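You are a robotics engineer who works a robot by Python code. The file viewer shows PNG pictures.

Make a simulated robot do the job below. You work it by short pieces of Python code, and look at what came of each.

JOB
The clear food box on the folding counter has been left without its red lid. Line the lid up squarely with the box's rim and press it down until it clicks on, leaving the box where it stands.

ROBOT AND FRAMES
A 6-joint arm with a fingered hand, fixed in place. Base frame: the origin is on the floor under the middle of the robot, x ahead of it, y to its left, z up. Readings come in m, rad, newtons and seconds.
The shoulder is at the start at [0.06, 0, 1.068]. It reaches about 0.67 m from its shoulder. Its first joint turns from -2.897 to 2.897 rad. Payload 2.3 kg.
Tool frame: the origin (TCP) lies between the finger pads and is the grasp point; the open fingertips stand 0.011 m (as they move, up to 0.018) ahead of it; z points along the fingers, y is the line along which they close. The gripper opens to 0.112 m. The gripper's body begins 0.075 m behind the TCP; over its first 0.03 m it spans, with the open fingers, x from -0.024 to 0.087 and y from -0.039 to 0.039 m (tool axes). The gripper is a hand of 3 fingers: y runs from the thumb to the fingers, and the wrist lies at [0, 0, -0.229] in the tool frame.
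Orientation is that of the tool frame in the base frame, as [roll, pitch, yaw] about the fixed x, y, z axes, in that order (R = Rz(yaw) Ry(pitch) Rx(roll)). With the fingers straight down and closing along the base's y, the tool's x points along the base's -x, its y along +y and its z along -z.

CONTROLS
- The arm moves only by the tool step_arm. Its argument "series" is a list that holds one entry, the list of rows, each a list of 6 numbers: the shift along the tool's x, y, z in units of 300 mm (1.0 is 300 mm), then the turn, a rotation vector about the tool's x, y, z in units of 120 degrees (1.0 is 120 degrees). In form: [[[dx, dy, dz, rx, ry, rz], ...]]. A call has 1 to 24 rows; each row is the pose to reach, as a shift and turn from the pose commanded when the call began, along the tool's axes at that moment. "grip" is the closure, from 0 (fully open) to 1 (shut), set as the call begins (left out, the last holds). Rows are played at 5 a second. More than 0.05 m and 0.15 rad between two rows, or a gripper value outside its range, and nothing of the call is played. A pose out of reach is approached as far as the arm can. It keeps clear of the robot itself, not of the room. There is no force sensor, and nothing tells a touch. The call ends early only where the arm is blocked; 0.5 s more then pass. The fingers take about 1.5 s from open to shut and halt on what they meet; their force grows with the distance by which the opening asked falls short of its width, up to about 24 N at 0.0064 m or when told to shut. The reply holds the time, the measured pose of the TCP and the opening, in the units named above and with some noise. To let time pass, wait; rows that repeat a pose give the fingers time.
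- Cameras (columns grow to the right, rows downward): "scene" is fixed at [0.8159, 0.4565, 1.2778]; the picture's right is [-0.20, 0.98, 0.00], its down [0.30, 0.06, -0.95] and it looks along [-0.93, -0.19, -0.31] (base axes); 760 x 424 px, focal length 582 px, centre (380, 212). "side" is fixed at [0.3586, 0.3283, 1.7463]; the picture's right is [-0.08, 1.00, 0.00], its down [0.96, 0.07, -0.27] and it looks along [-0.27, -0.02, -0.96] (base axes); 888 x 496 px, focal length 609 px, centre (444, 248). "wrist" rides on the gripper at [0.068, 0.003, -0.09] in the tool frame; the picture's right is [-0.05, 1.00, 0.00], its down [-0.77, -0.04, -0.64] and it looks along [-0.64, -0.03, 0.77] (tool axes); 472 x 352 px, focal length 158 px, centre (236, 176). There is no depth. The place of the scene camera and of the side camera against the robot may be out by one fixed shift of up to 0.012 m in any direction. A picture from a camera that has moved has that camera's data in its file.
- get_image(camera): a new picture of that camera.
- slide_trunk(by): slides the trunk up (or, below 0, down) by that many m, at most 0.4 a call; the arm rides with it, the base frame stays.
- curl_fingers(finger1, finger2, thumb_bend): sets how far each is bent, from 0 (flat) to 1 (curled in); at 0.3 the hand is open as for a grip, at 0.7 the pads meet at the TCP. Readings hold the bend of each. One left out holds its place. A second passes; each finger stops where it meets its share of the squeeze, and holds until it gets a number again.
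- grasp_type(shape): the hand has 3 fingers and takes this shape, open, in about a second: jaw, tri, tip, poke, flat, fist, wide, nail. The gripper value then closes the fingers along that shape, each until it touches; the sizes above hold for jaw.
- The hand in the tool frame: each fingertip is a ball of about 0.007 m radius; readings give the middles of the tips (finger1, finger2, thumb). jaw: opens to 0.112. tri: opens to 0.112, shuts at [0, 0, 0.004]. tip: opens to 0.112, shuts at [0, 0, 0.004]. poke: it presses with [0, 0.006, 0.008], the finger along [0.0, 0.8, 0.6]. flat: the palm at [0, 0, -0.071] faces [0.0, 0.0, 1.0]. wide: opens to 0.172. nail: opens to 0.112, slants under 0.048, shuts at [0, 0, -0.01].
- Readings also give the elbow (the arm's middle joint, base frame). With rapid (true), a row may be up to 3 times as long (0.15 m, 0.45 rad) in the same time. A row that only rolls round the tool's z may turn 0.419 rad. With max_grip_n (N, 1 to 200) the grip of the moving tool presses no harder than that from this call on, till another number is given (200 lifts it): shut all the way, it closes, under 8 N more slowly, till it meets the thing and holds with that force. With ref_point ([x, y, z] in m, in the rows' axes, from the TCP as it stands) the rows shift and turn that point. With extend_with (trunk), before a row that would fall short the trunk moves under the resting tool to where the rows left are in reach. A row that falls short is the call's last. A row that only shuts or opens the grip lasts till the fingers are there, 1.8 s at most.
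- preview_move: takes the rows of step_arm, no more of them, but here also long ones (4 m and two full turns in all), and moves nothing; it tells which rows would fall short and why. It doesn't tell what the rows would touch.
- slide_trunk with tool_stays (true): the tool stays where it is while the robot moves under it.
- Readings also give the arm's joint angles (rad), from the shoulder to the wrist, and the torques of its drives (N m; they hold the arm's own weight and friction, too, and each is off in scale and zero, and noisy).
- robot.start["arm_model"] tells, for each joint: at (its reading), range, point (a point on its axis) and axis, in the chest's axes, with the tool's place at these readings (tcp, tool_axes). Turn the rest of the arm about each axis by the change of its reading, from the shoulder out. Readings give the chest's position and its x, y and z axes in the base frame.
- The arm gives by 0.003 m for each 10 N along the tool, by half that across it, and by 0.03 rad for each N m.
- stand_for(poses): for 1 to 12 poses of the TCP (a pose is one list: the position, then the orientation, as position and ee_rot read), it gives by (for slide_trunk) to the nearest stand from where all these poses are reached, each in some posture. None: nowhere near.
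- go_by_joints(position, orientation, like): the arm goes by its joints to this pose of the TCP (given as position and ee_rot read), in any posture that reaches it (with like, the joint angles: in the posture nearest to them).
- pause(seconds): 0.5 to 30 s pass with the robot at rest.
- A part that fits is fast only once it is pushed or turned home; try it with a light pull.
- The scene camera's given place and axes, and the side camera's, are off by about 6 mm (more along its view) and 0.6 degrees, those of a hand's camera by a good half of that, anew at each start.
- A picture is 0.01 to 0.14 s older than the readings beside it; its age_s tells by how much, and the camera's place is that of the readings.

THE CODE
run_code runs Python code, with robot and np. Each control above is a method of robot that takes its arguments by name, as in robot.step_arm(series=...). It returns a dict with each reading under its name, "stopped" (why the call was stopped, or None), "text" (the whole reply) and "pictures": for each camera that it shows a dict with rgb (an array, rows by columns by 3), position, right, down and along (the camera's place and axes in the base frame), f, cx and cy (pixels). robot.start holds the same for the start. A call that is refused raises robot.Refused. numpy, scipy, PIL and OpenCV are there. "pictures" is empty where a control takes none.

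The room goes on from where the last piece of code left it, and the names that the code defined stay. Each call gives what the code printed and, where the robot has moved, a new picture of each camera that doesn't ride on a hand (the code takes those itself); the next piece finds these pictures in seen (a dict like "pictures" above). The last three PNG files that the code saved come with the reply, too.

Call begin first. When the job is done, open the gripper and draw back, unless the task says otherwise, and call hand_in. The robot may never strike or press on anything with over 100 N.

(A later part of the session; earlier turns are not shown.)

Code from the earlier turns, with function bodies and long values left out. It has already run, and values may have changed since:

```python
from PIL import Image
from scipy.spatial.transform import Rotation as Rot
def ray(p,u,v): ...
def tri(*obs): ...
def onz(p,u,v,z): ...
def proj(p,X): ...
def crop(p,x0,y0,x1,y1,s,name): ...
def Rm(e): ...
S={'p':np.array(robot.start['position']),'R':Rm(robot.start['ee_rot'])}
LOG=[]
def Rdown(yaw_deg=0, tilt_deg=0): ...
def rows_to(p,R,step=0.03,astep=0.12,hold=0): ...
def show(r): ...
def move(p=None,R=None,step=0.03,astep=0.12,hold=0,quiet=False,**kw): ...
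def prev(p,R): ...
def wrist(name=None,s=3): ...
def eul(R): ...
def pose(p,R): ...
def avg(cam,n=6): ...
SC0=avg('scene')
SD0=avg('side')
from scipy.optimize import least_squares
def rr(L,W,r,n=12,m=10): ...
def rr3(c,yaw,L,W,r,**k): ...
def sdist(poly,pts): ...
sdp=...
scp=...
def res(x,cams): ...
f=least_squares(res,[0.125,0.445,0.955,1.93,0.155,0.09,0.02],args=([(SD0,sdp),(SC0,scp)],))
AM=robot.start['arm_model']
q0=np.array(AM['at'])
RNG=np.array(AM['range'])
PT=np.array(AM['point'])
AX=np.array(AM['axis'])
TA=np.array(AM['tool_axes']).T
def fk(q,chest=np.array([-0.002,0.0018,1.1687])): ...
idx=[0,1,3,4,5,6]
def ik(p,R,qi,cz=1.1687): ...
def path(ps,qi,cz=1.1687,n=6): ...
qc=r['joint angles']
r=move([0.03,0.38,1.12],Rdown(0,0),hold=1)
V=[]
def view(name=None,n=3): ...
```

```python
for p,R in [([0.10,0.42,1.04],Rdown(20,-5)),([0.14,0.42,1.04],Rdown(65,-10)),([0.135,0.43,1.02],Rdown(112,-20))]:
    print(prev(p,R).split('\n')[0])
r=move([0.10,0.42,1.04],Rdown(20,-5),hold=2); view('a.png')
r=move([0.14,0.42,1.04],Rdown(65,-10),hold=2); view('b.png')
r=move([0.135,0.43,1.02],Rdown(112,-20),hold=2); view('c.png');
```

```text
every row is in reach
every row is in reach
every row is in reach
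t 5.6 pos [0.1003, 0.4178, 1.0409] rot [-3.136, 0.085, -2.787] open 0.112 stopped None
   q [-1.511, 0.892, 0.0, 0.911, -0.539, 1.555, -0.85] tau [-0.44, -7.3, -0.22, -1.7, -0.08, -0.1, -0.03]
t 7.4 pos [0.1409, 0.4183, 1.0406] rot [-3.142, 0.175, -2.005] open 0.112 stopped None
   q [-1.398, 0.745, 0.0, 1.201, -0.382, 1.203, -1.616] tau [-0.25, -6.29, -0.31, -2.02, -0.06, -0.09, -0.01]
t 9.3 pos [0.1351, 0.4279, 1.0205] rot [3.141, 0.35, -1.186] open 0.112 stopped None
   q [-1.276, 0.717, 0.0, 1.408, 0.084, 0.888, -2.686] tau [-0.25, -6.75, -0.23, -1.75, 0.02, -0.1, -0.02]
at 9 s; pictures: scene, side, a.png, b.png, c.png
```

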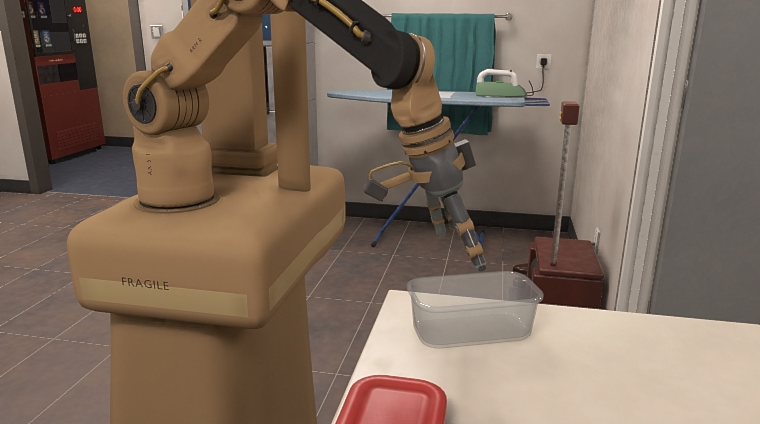

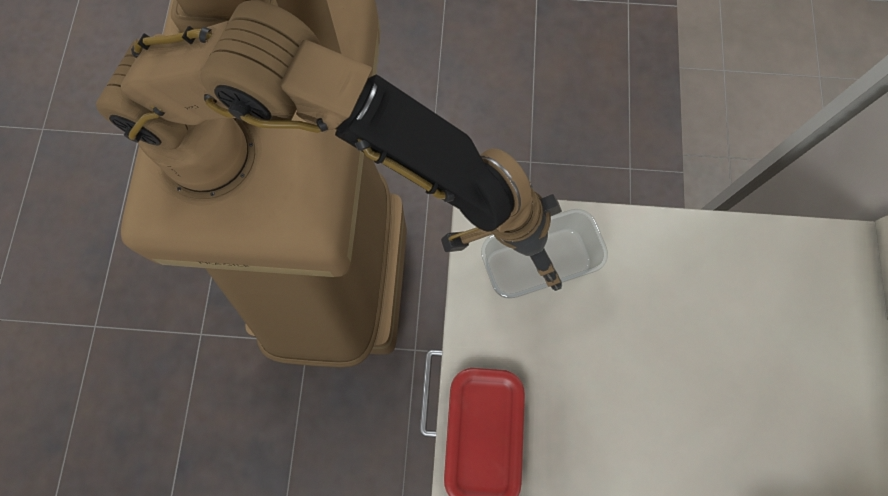

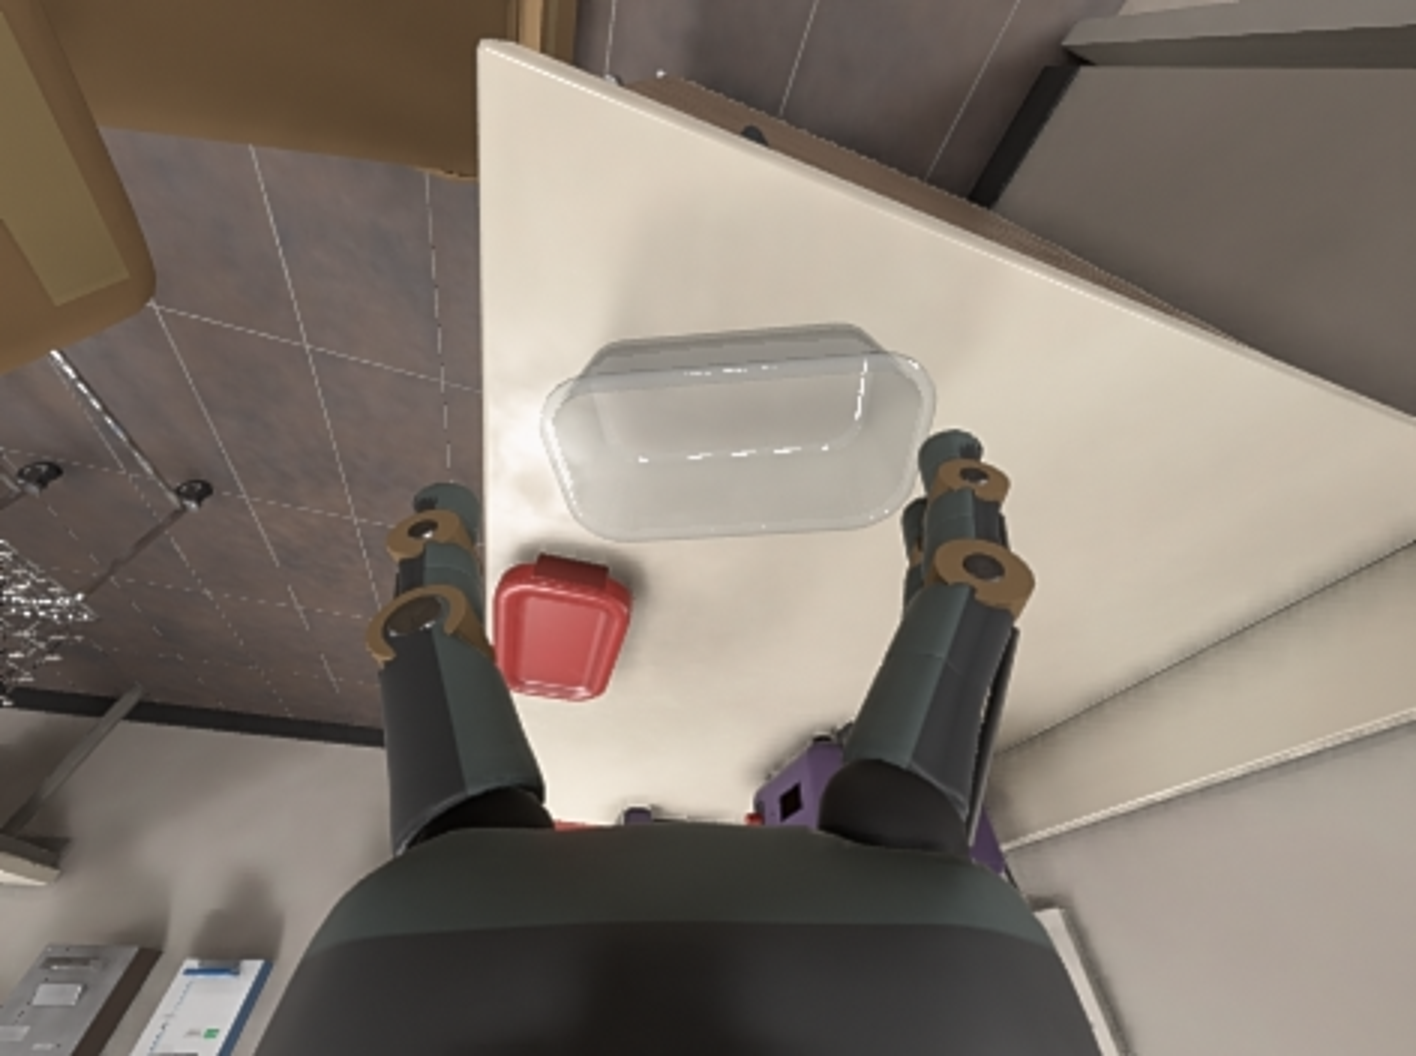

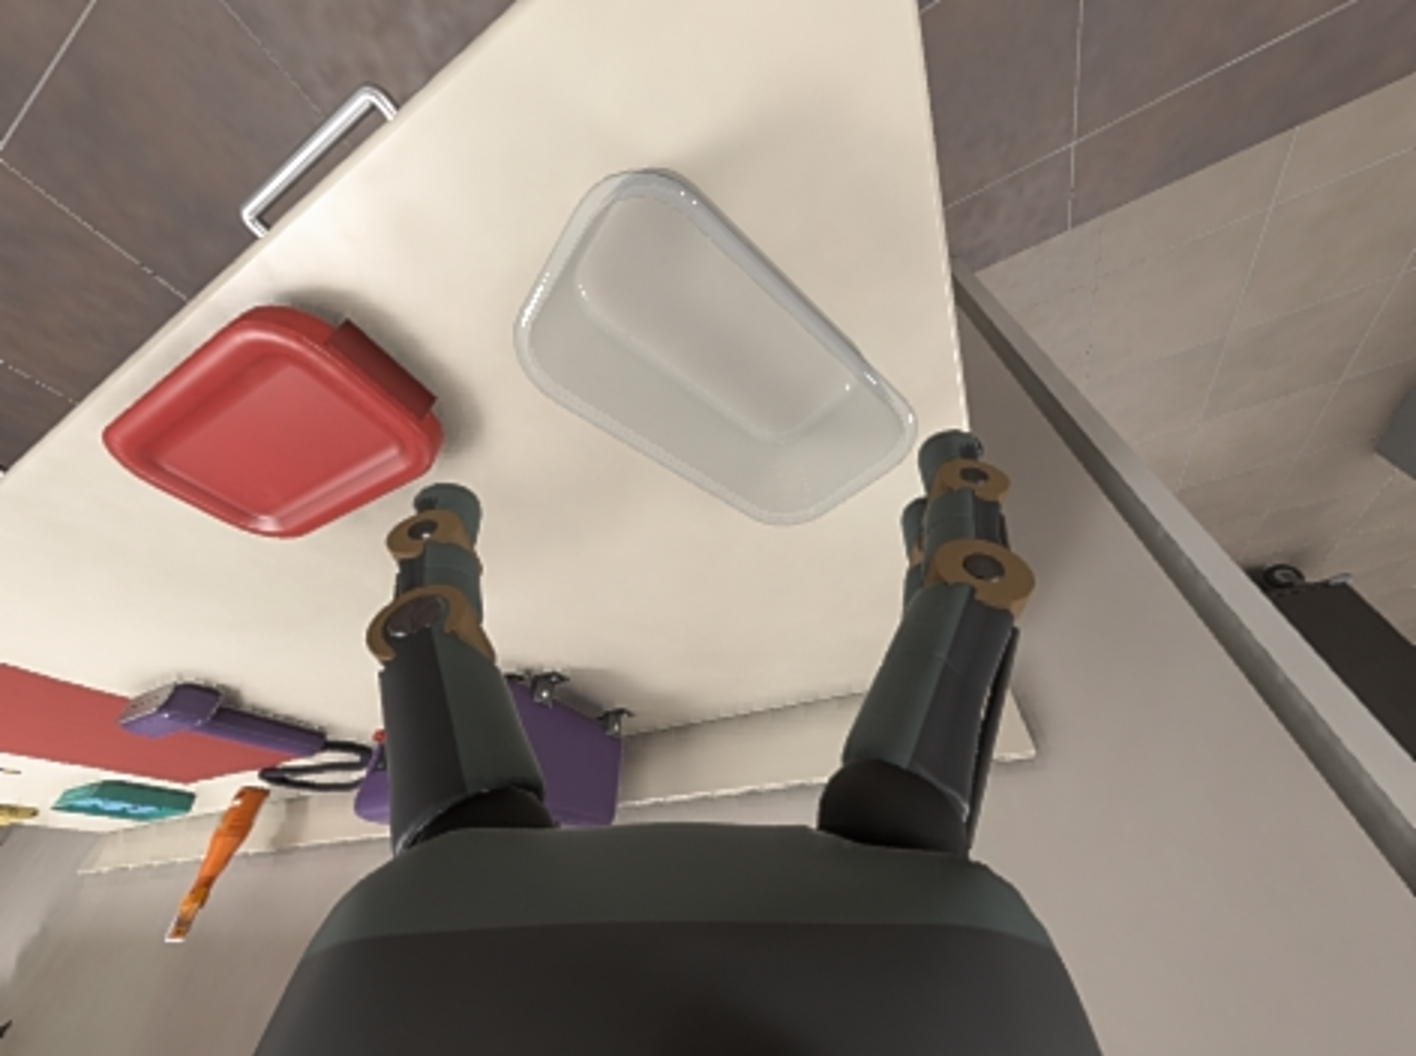

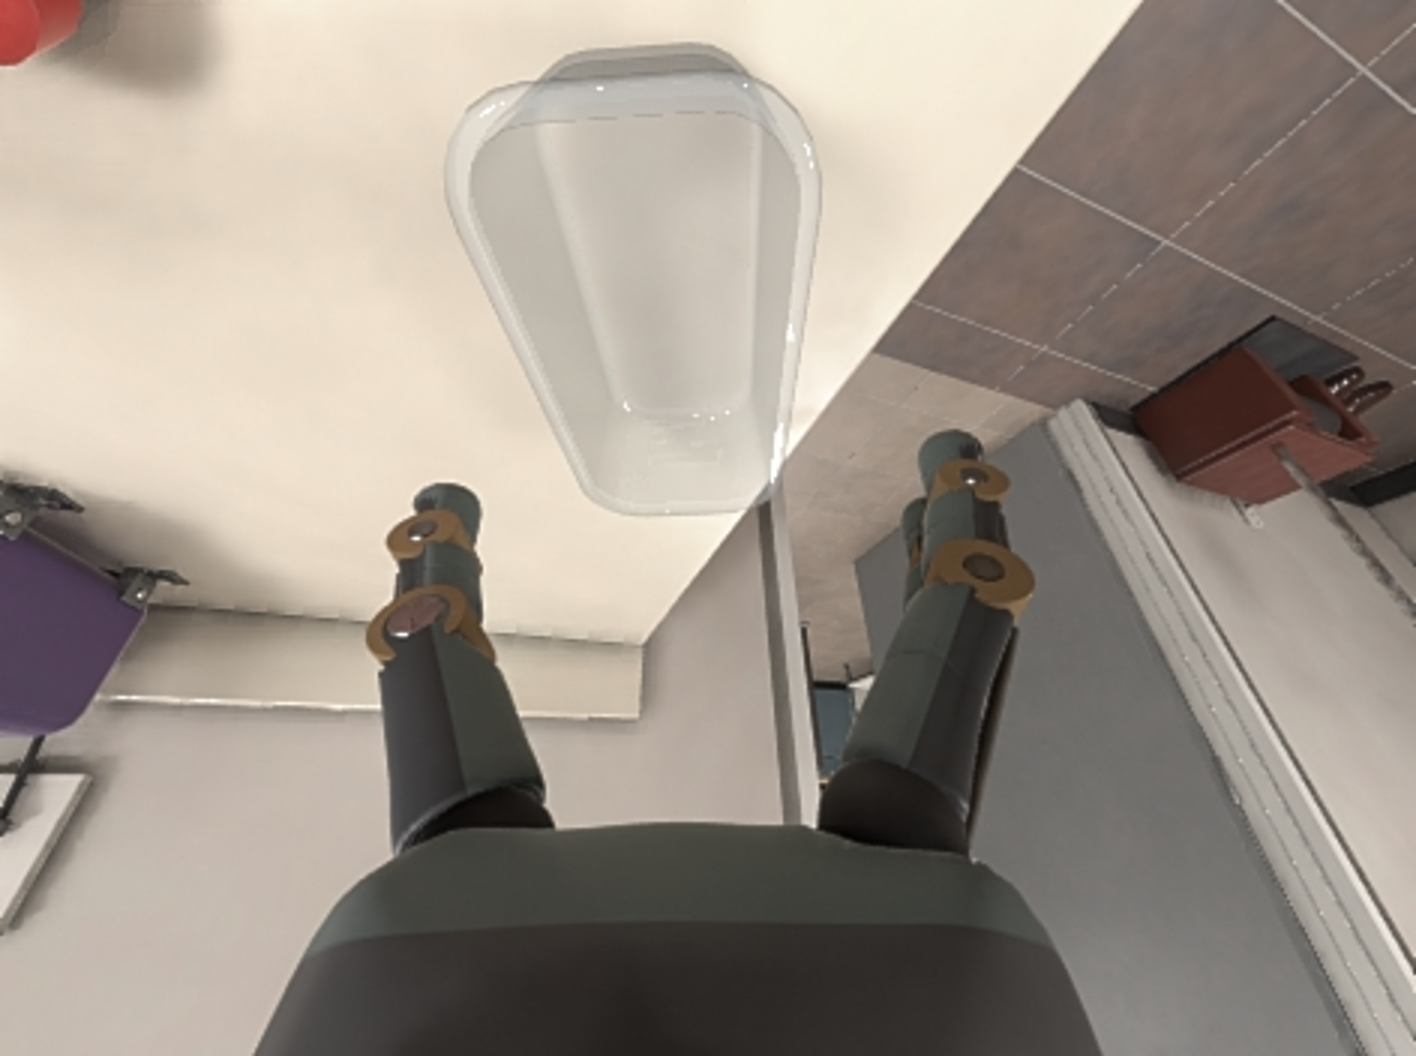

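```python
SC1=avg('scene',2);SD1=avg('side',2);S1=(np.array(r['position']),Rm(r['ee_rot']))
r=move([0.2,0.41,1.05],Rdown(50,-15),quiet=True)
r=move([0.28,0.38,1.02],Rdown(0,-18),hold=2); view('a.png')
r=move([0.35,0.38,0.99],Rdown(0,-22),hold=2); view('b.png')
SC2=avg('scene',2);SD2=avg('side',2);S2=(np.array(r['position']),Rm(r['ee_rot']))
print(prev([0.37,0.37,1.0],Rdown(70,-25)))
```

```text
t 14.3 pos [0.2816, 0.3779, 1.0207] rot [-3.14, 0.319, -3.141] open 0.112 stopped None
   q [-1.189, 0.894, 0.0, 1.051, -0.693, 1.292, -0.606] tau [-0.2, -6.9, -0.24, -1.95, -0.16, -0.15, -0.06]
t 16.0 pos [0.352, 0.3798, 0.992] rot [-3.136, 0.379, 3.141] open 0.112 stopped None
   q [-1.068, 1.136, 0.0, 0.735, -0.738, 1.311, -0.73] tau [-0.21, -7.36, -0.16, -2.09, -0.18, -0.13, -0.03]
every row is in reach
fingertips at the last pose, as now bent (base frame): [[0.311, 0.383, 0.992], [0.317, 0.4, 1.0], [0.432, 0.348, 0.997]]
at 16 s; pictures: scene, side, a.png, b.png
```

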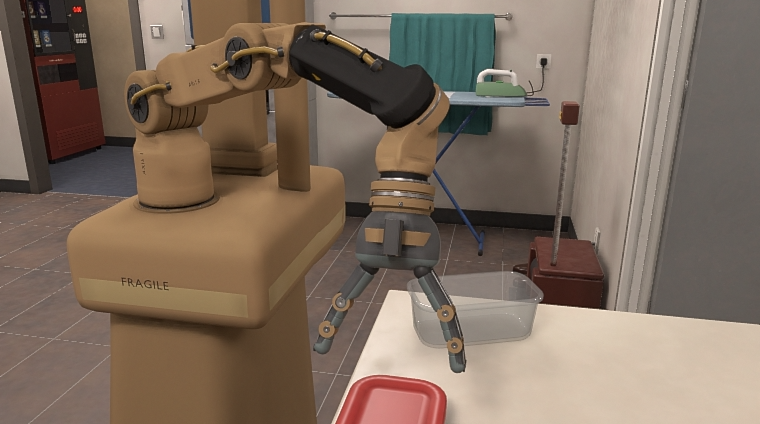

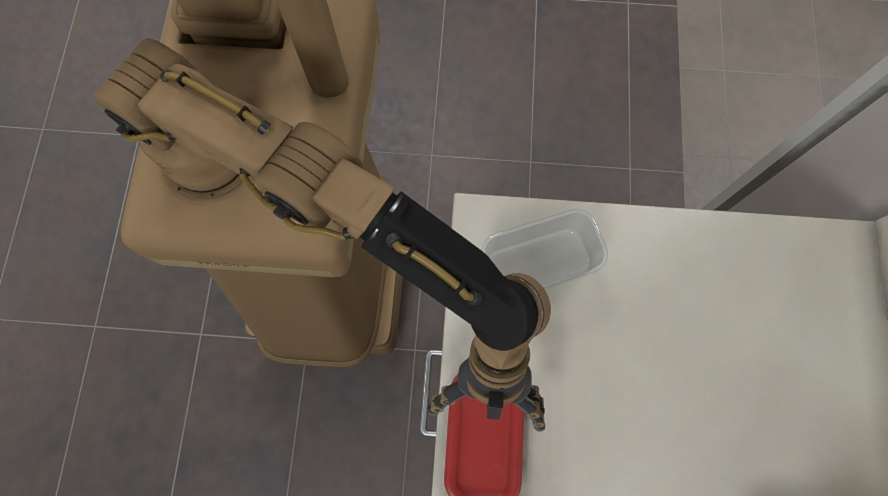

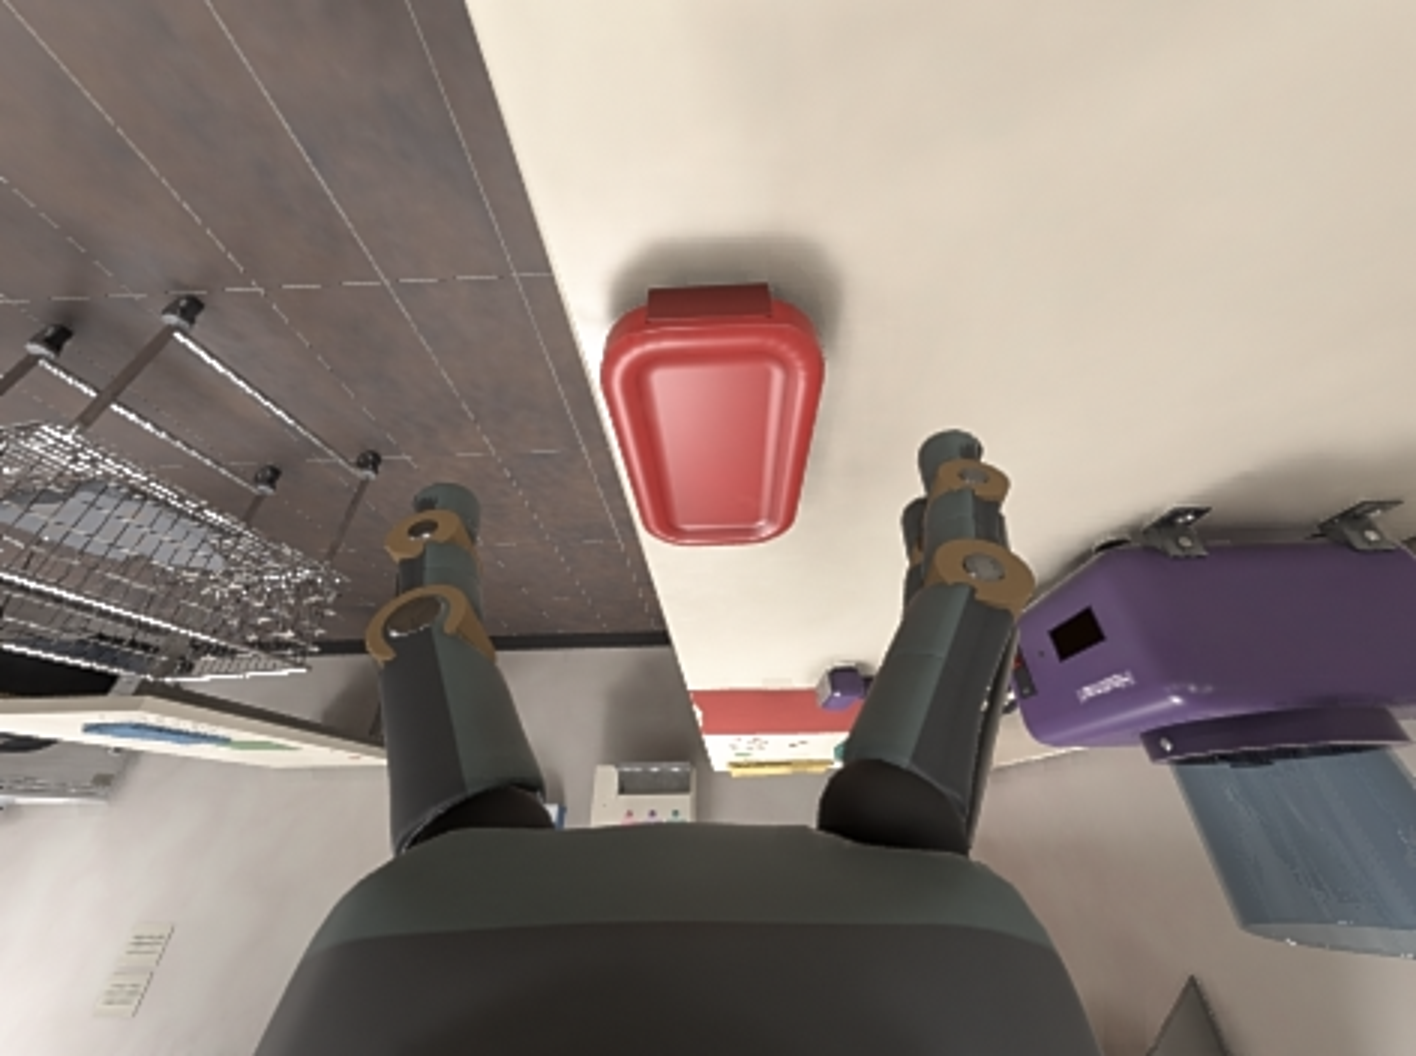

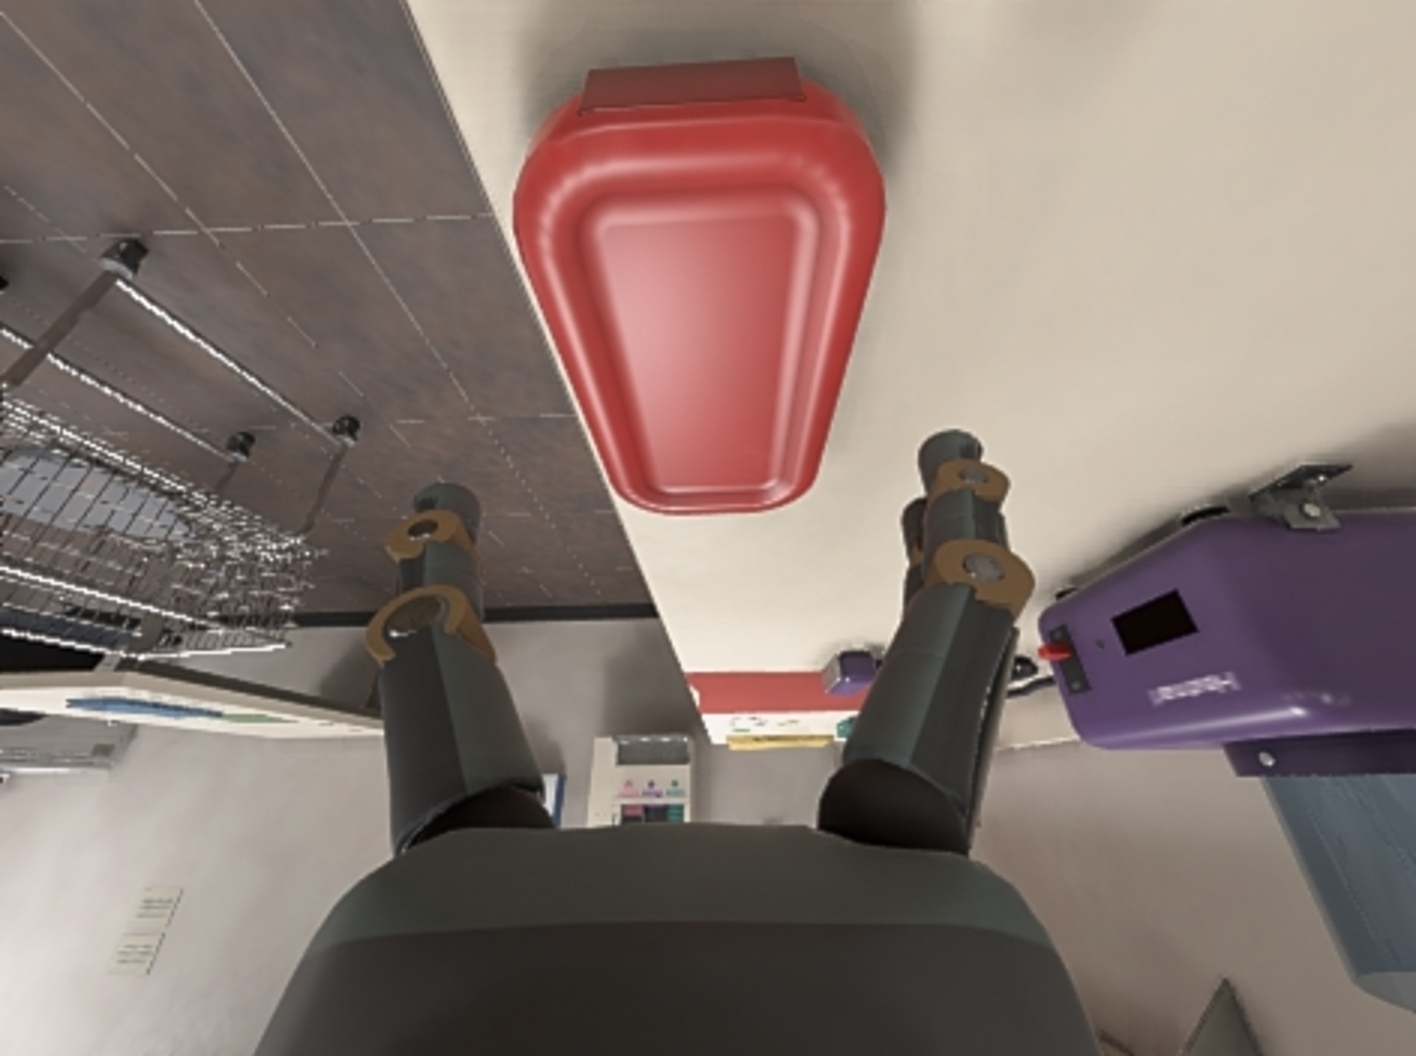

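```python
qc=LOG[-1]['joint angles']
ps=[(S['p'],S['R']),([0.35,0.35,1.02],Rdown(40,-20)),([0.37,0.33,1.01],Rdown(80,-15)),([0.37,0.27,0.96],Rdown(85,-35))]
path(ps,qc)
for p,R in ps[1:]: print(prev(p,R).split('\n')[0])
r=move(*ps[1],hold=2);view('a.png')
r=move(*ps[2],hold=2);view('b.png')
r=move(*ps[3],hold=2);view('c.png');
```

```text
[0.35 0.35 1.02] [-0.92  0.76  0.    1.32 -0.33  0.83 -1.5 ] err 0.0000 worst 0.0000
[0.37 0.33 1.01] [-0.74  0.91  0.    1.06 -0.12  1.14 -2.63] err 0.0000 worst 0.0000
[0.37 0.27 0.96] [-0.59  0.79  0.    1.59  0.42  0.61 -3.  ] err 0.0470 worst 0.0470
every row is in reach
every row is in reach
would fall short: row 1 (row 1: joint 6 at its end (1 is at the shoulder); short by 0.035 m and 0.454 rad; another posture of the arm reaches the last pose; with extend_with the robot looks for a place from which the rows are in reach)
t 17.7 pos [0.3512, 0.3485, 1.0213] rot [-3.137, 0.352, -2.443] open 0.112 stopped None
   q [-0.906, 0.747, 0.0, 1.351, -0.326, 0.815, -1.499] tau [-0.27, -6.11, -0.3, -2.23, -0.11, -0.1, 0.0]
t 19.4 pos [0.3725, 0.3289, 1.0101] rot [3.14, 0.262, -1.744] open 0.112 stopped None
   q [-0.723, 0.895, 0.0, 1.082, -0.105, 1.133, -2.653] tau [-0.03, -7.31, -0.27, -1.78, 0.11, -0.14, 0.01]
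t 20.3 pos [0.3738, 0.3015, 0.9854] rot [-3.141, 0.429, -1.704] open 0.112 stopped None
   q [-0.595, 0.784, 0.0, 1.494, 0.354, 0.747, -3.014] tau [-0.32, -6.48, -0.19, -2.01, 0.08, 0.04, -0.01]
at 20 s; pictures: scene, side, a.png, b.png, c.png
```

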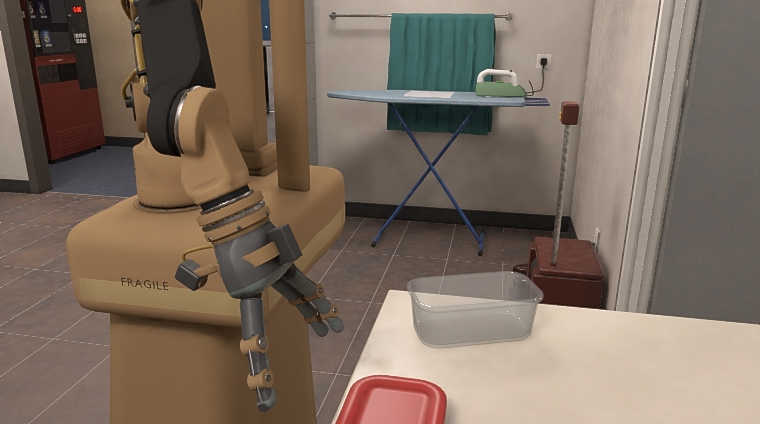

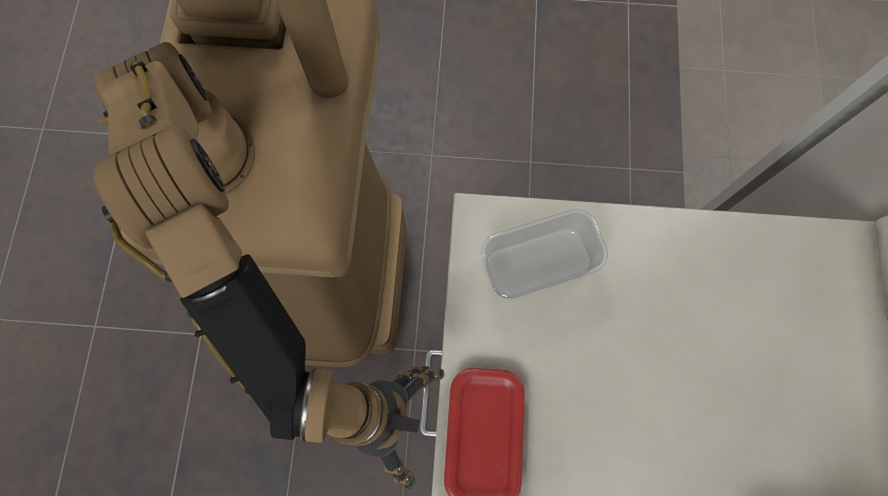

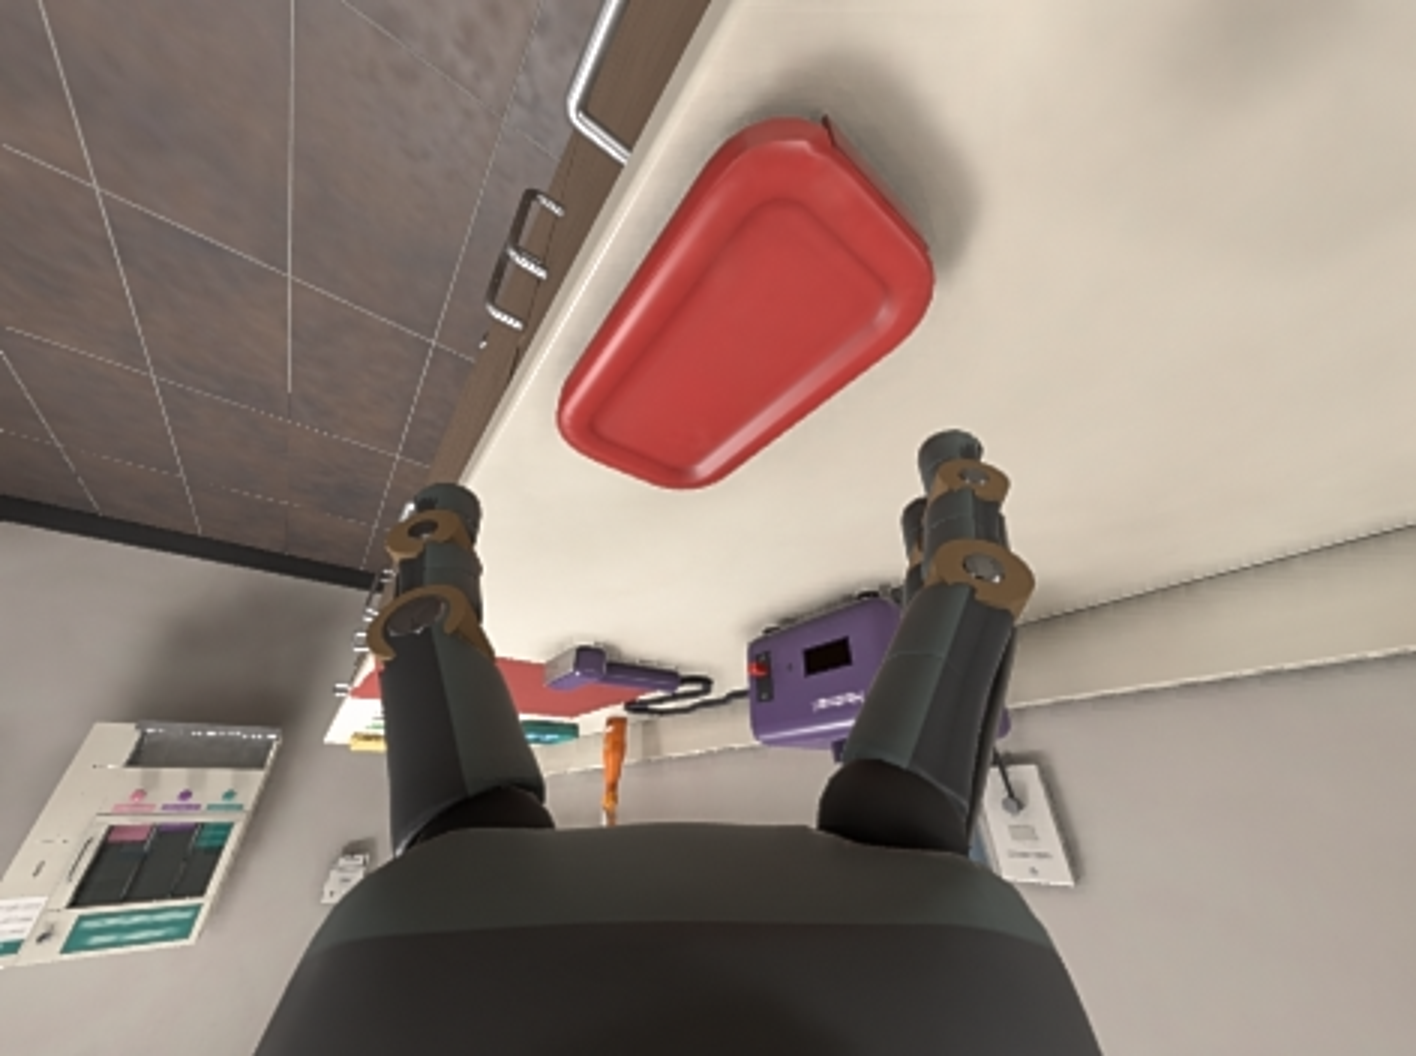

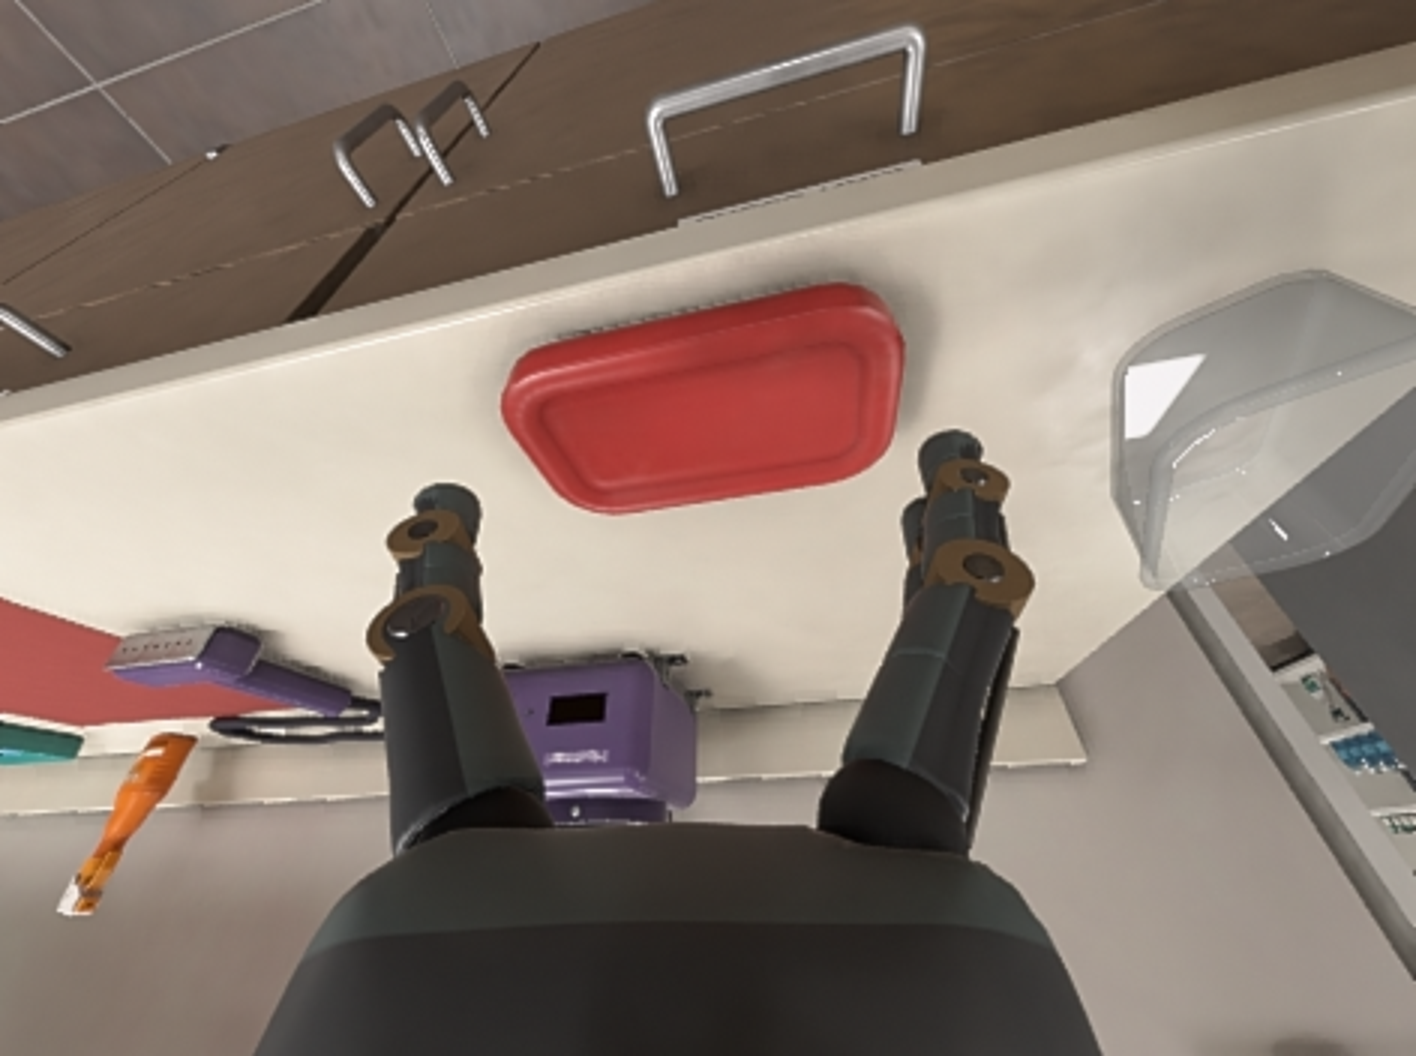

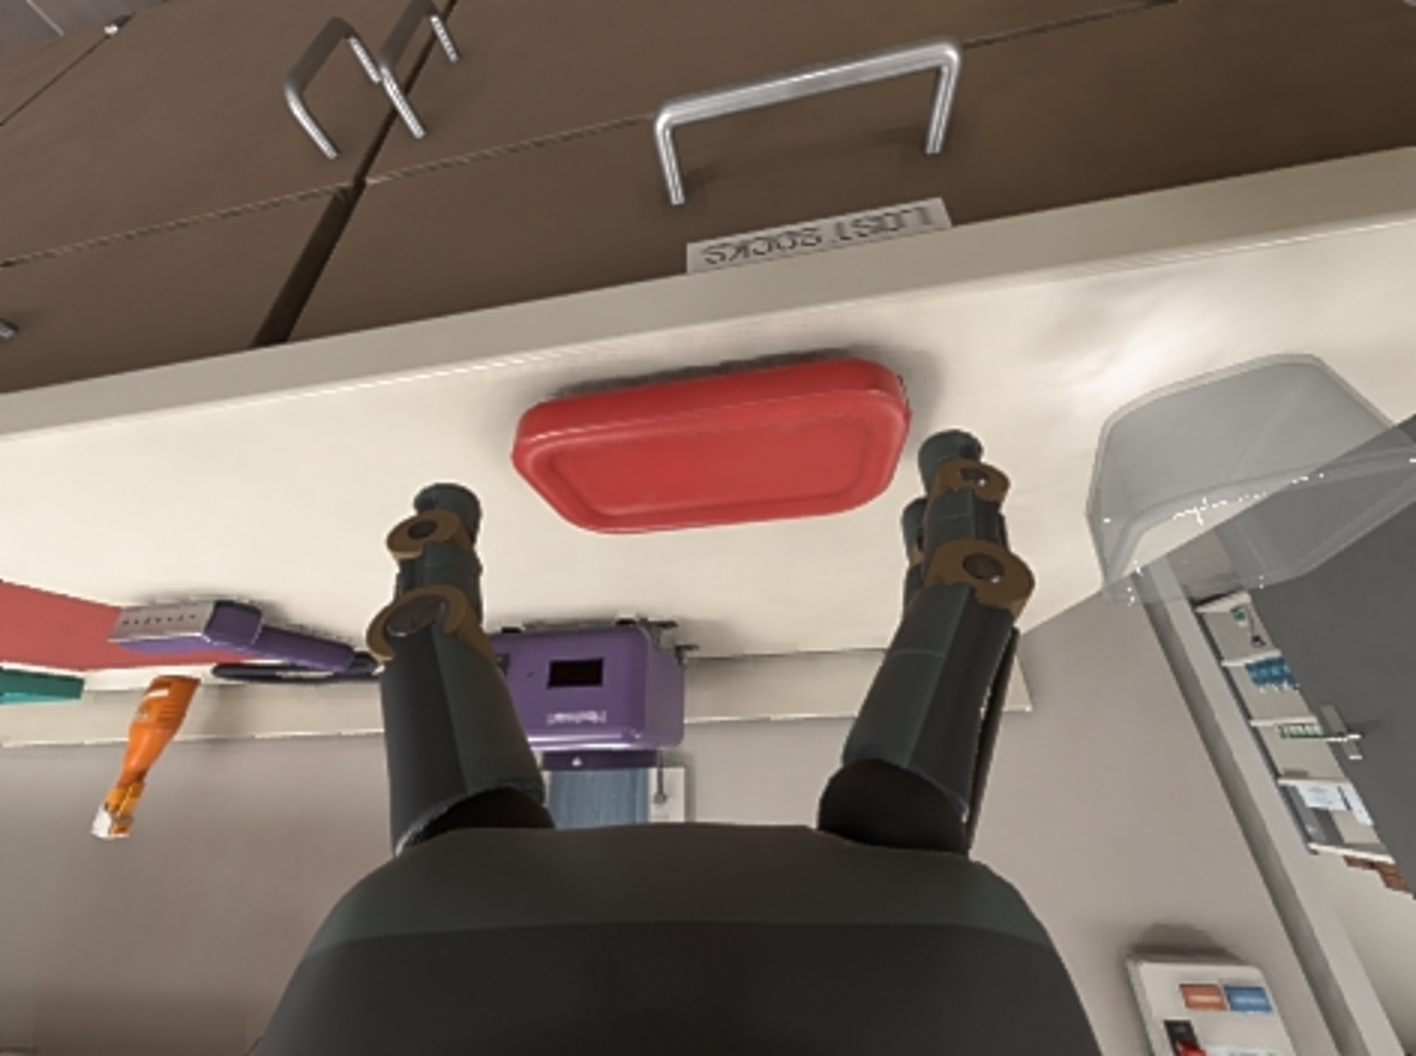

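```python
print(LOG[-1]['text'])
print(robot.preview_move(series=[[[0,0,0,0,0,0]]])['text'])
S['p']=np.array(LOG[-1]['position']);S['R']=Rm(LOG[-1]['ee_rot'])
print(S['p']+np.array(LOG[-1]['fingertips'])@S['R'].T)
import cv2
from scipy import ndimage as ndi
def redness(p):
    a=p['f32'] if 'f32' in p else p['rgb'].astype(np.float32)
    return (a[...,0]-a[...,1])
def lid_contour(p,seed,s=4):
    rd=redness(p); big=cv2.resize(rd,None,fx=s,fy=s,interpolation=cv2.INTER_LINEAR)
    m=big>55; lab,n=ndi.label(m); u,v=(np.array(seed)*s).astype(int)
    u=np.clip(u,0,m.shape[1]-1);v=np.clip(v,0,m.shape[0]-1)
    m=ndi.binary_fill_holes(lab==lab[v,u])
    c=max(cv2.findContours(m.astype(np.uint8),cv2.RETR_EXTERNAL,cv2.CHAIN_APPROX_NONE)[0],key=len)[:,0]
    return (c+0.5)/s
for i,p in enumerate(V): print(i,p['position'],proj(p,[0.37,0.38,0.925]))
crop(V[8],160,105,315,190,9,'a.png')
crop(V[7],160,85,315,180,9,'b.png')
crop(V[2],25,90,160,190,9,'c.png')
```

```text
clock: 20.3
position: [0.3738, 0.3015, 0.9854]
ee_rot: [-3.141, 0.429, -1.704]
opening: 0.112
shape: jaw
bend: [0.3, 0.3, 0.3]
fingertips: [[0.0094, 0.0622, 0.0053], [-0.0098, 0.0621, 0.0054], [0.0007, -0.0639, 0.0035]]
joint angles: [-0.595, 0.784, 0.0, 1.494, 0.354, 0.747, -3.014]
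joint torques: [-0.32, -6.48, -0.19, -2.01, 0.08, 0.04, -0.01]
elbow: [0.2107, 0.1024, 1.3108]
out of reach, approached as far as the arm can: row 2 (row 2: joint 6 at its end (1 is at the shoulder); short by 0.014 m and 0.07 rad)
joints allow a turn about the tool's z of: [5.934, 0.0]
trunk travel left (down, up): [-0.523, 0.067]
chest position: [0.0001, 0.0021, 1.1694]
chest axes: [[1.0, 0.0, 0.0004], [0.0, 1.0, -0.0022], [-0.0004, 0.0022, 1.0]]
every row is in reach
fingertips at the last pose, as now bent (base frame): [[0.309, 0.301, 0.977], [0.312, 0.319, 0.986], [0.435, 0.292, 0.982]]
[[0.3113 0.3035 0.9766]
 [0.3137 0.3208 0.9845]
 [0.4372 0.2938 0.982 ]]
0 [-0.036   0.3834  1.2107] [[241.3878 219.1987]]
1 [0.0298 0.3956 1.1243] [[185.1465 214.4615]]
2 [0.1048 0.3459 1.1172] [[ 90.4948 146.0479]]
3 [0.1687 0.3395 1.0818] [[-382.8656 -265.074 ]]
4 [0.1905 0.381  1.0856] [[239.4096 149.4062]]
5 [0.2557 0.3834 1.0498] [[236.0647 122.4862]]
6 [0.2765 0.2903 1.0818] [[246.1608 117.6074]]
7 [0.3523 0.2414 1.0803] [[243.7757 140.4255]]
8 [0.3561 0.2028 1.0399] [[247.0173 156.4864]]
at 20 s; pictures: scene, side, a.png, b.png, c.png
```

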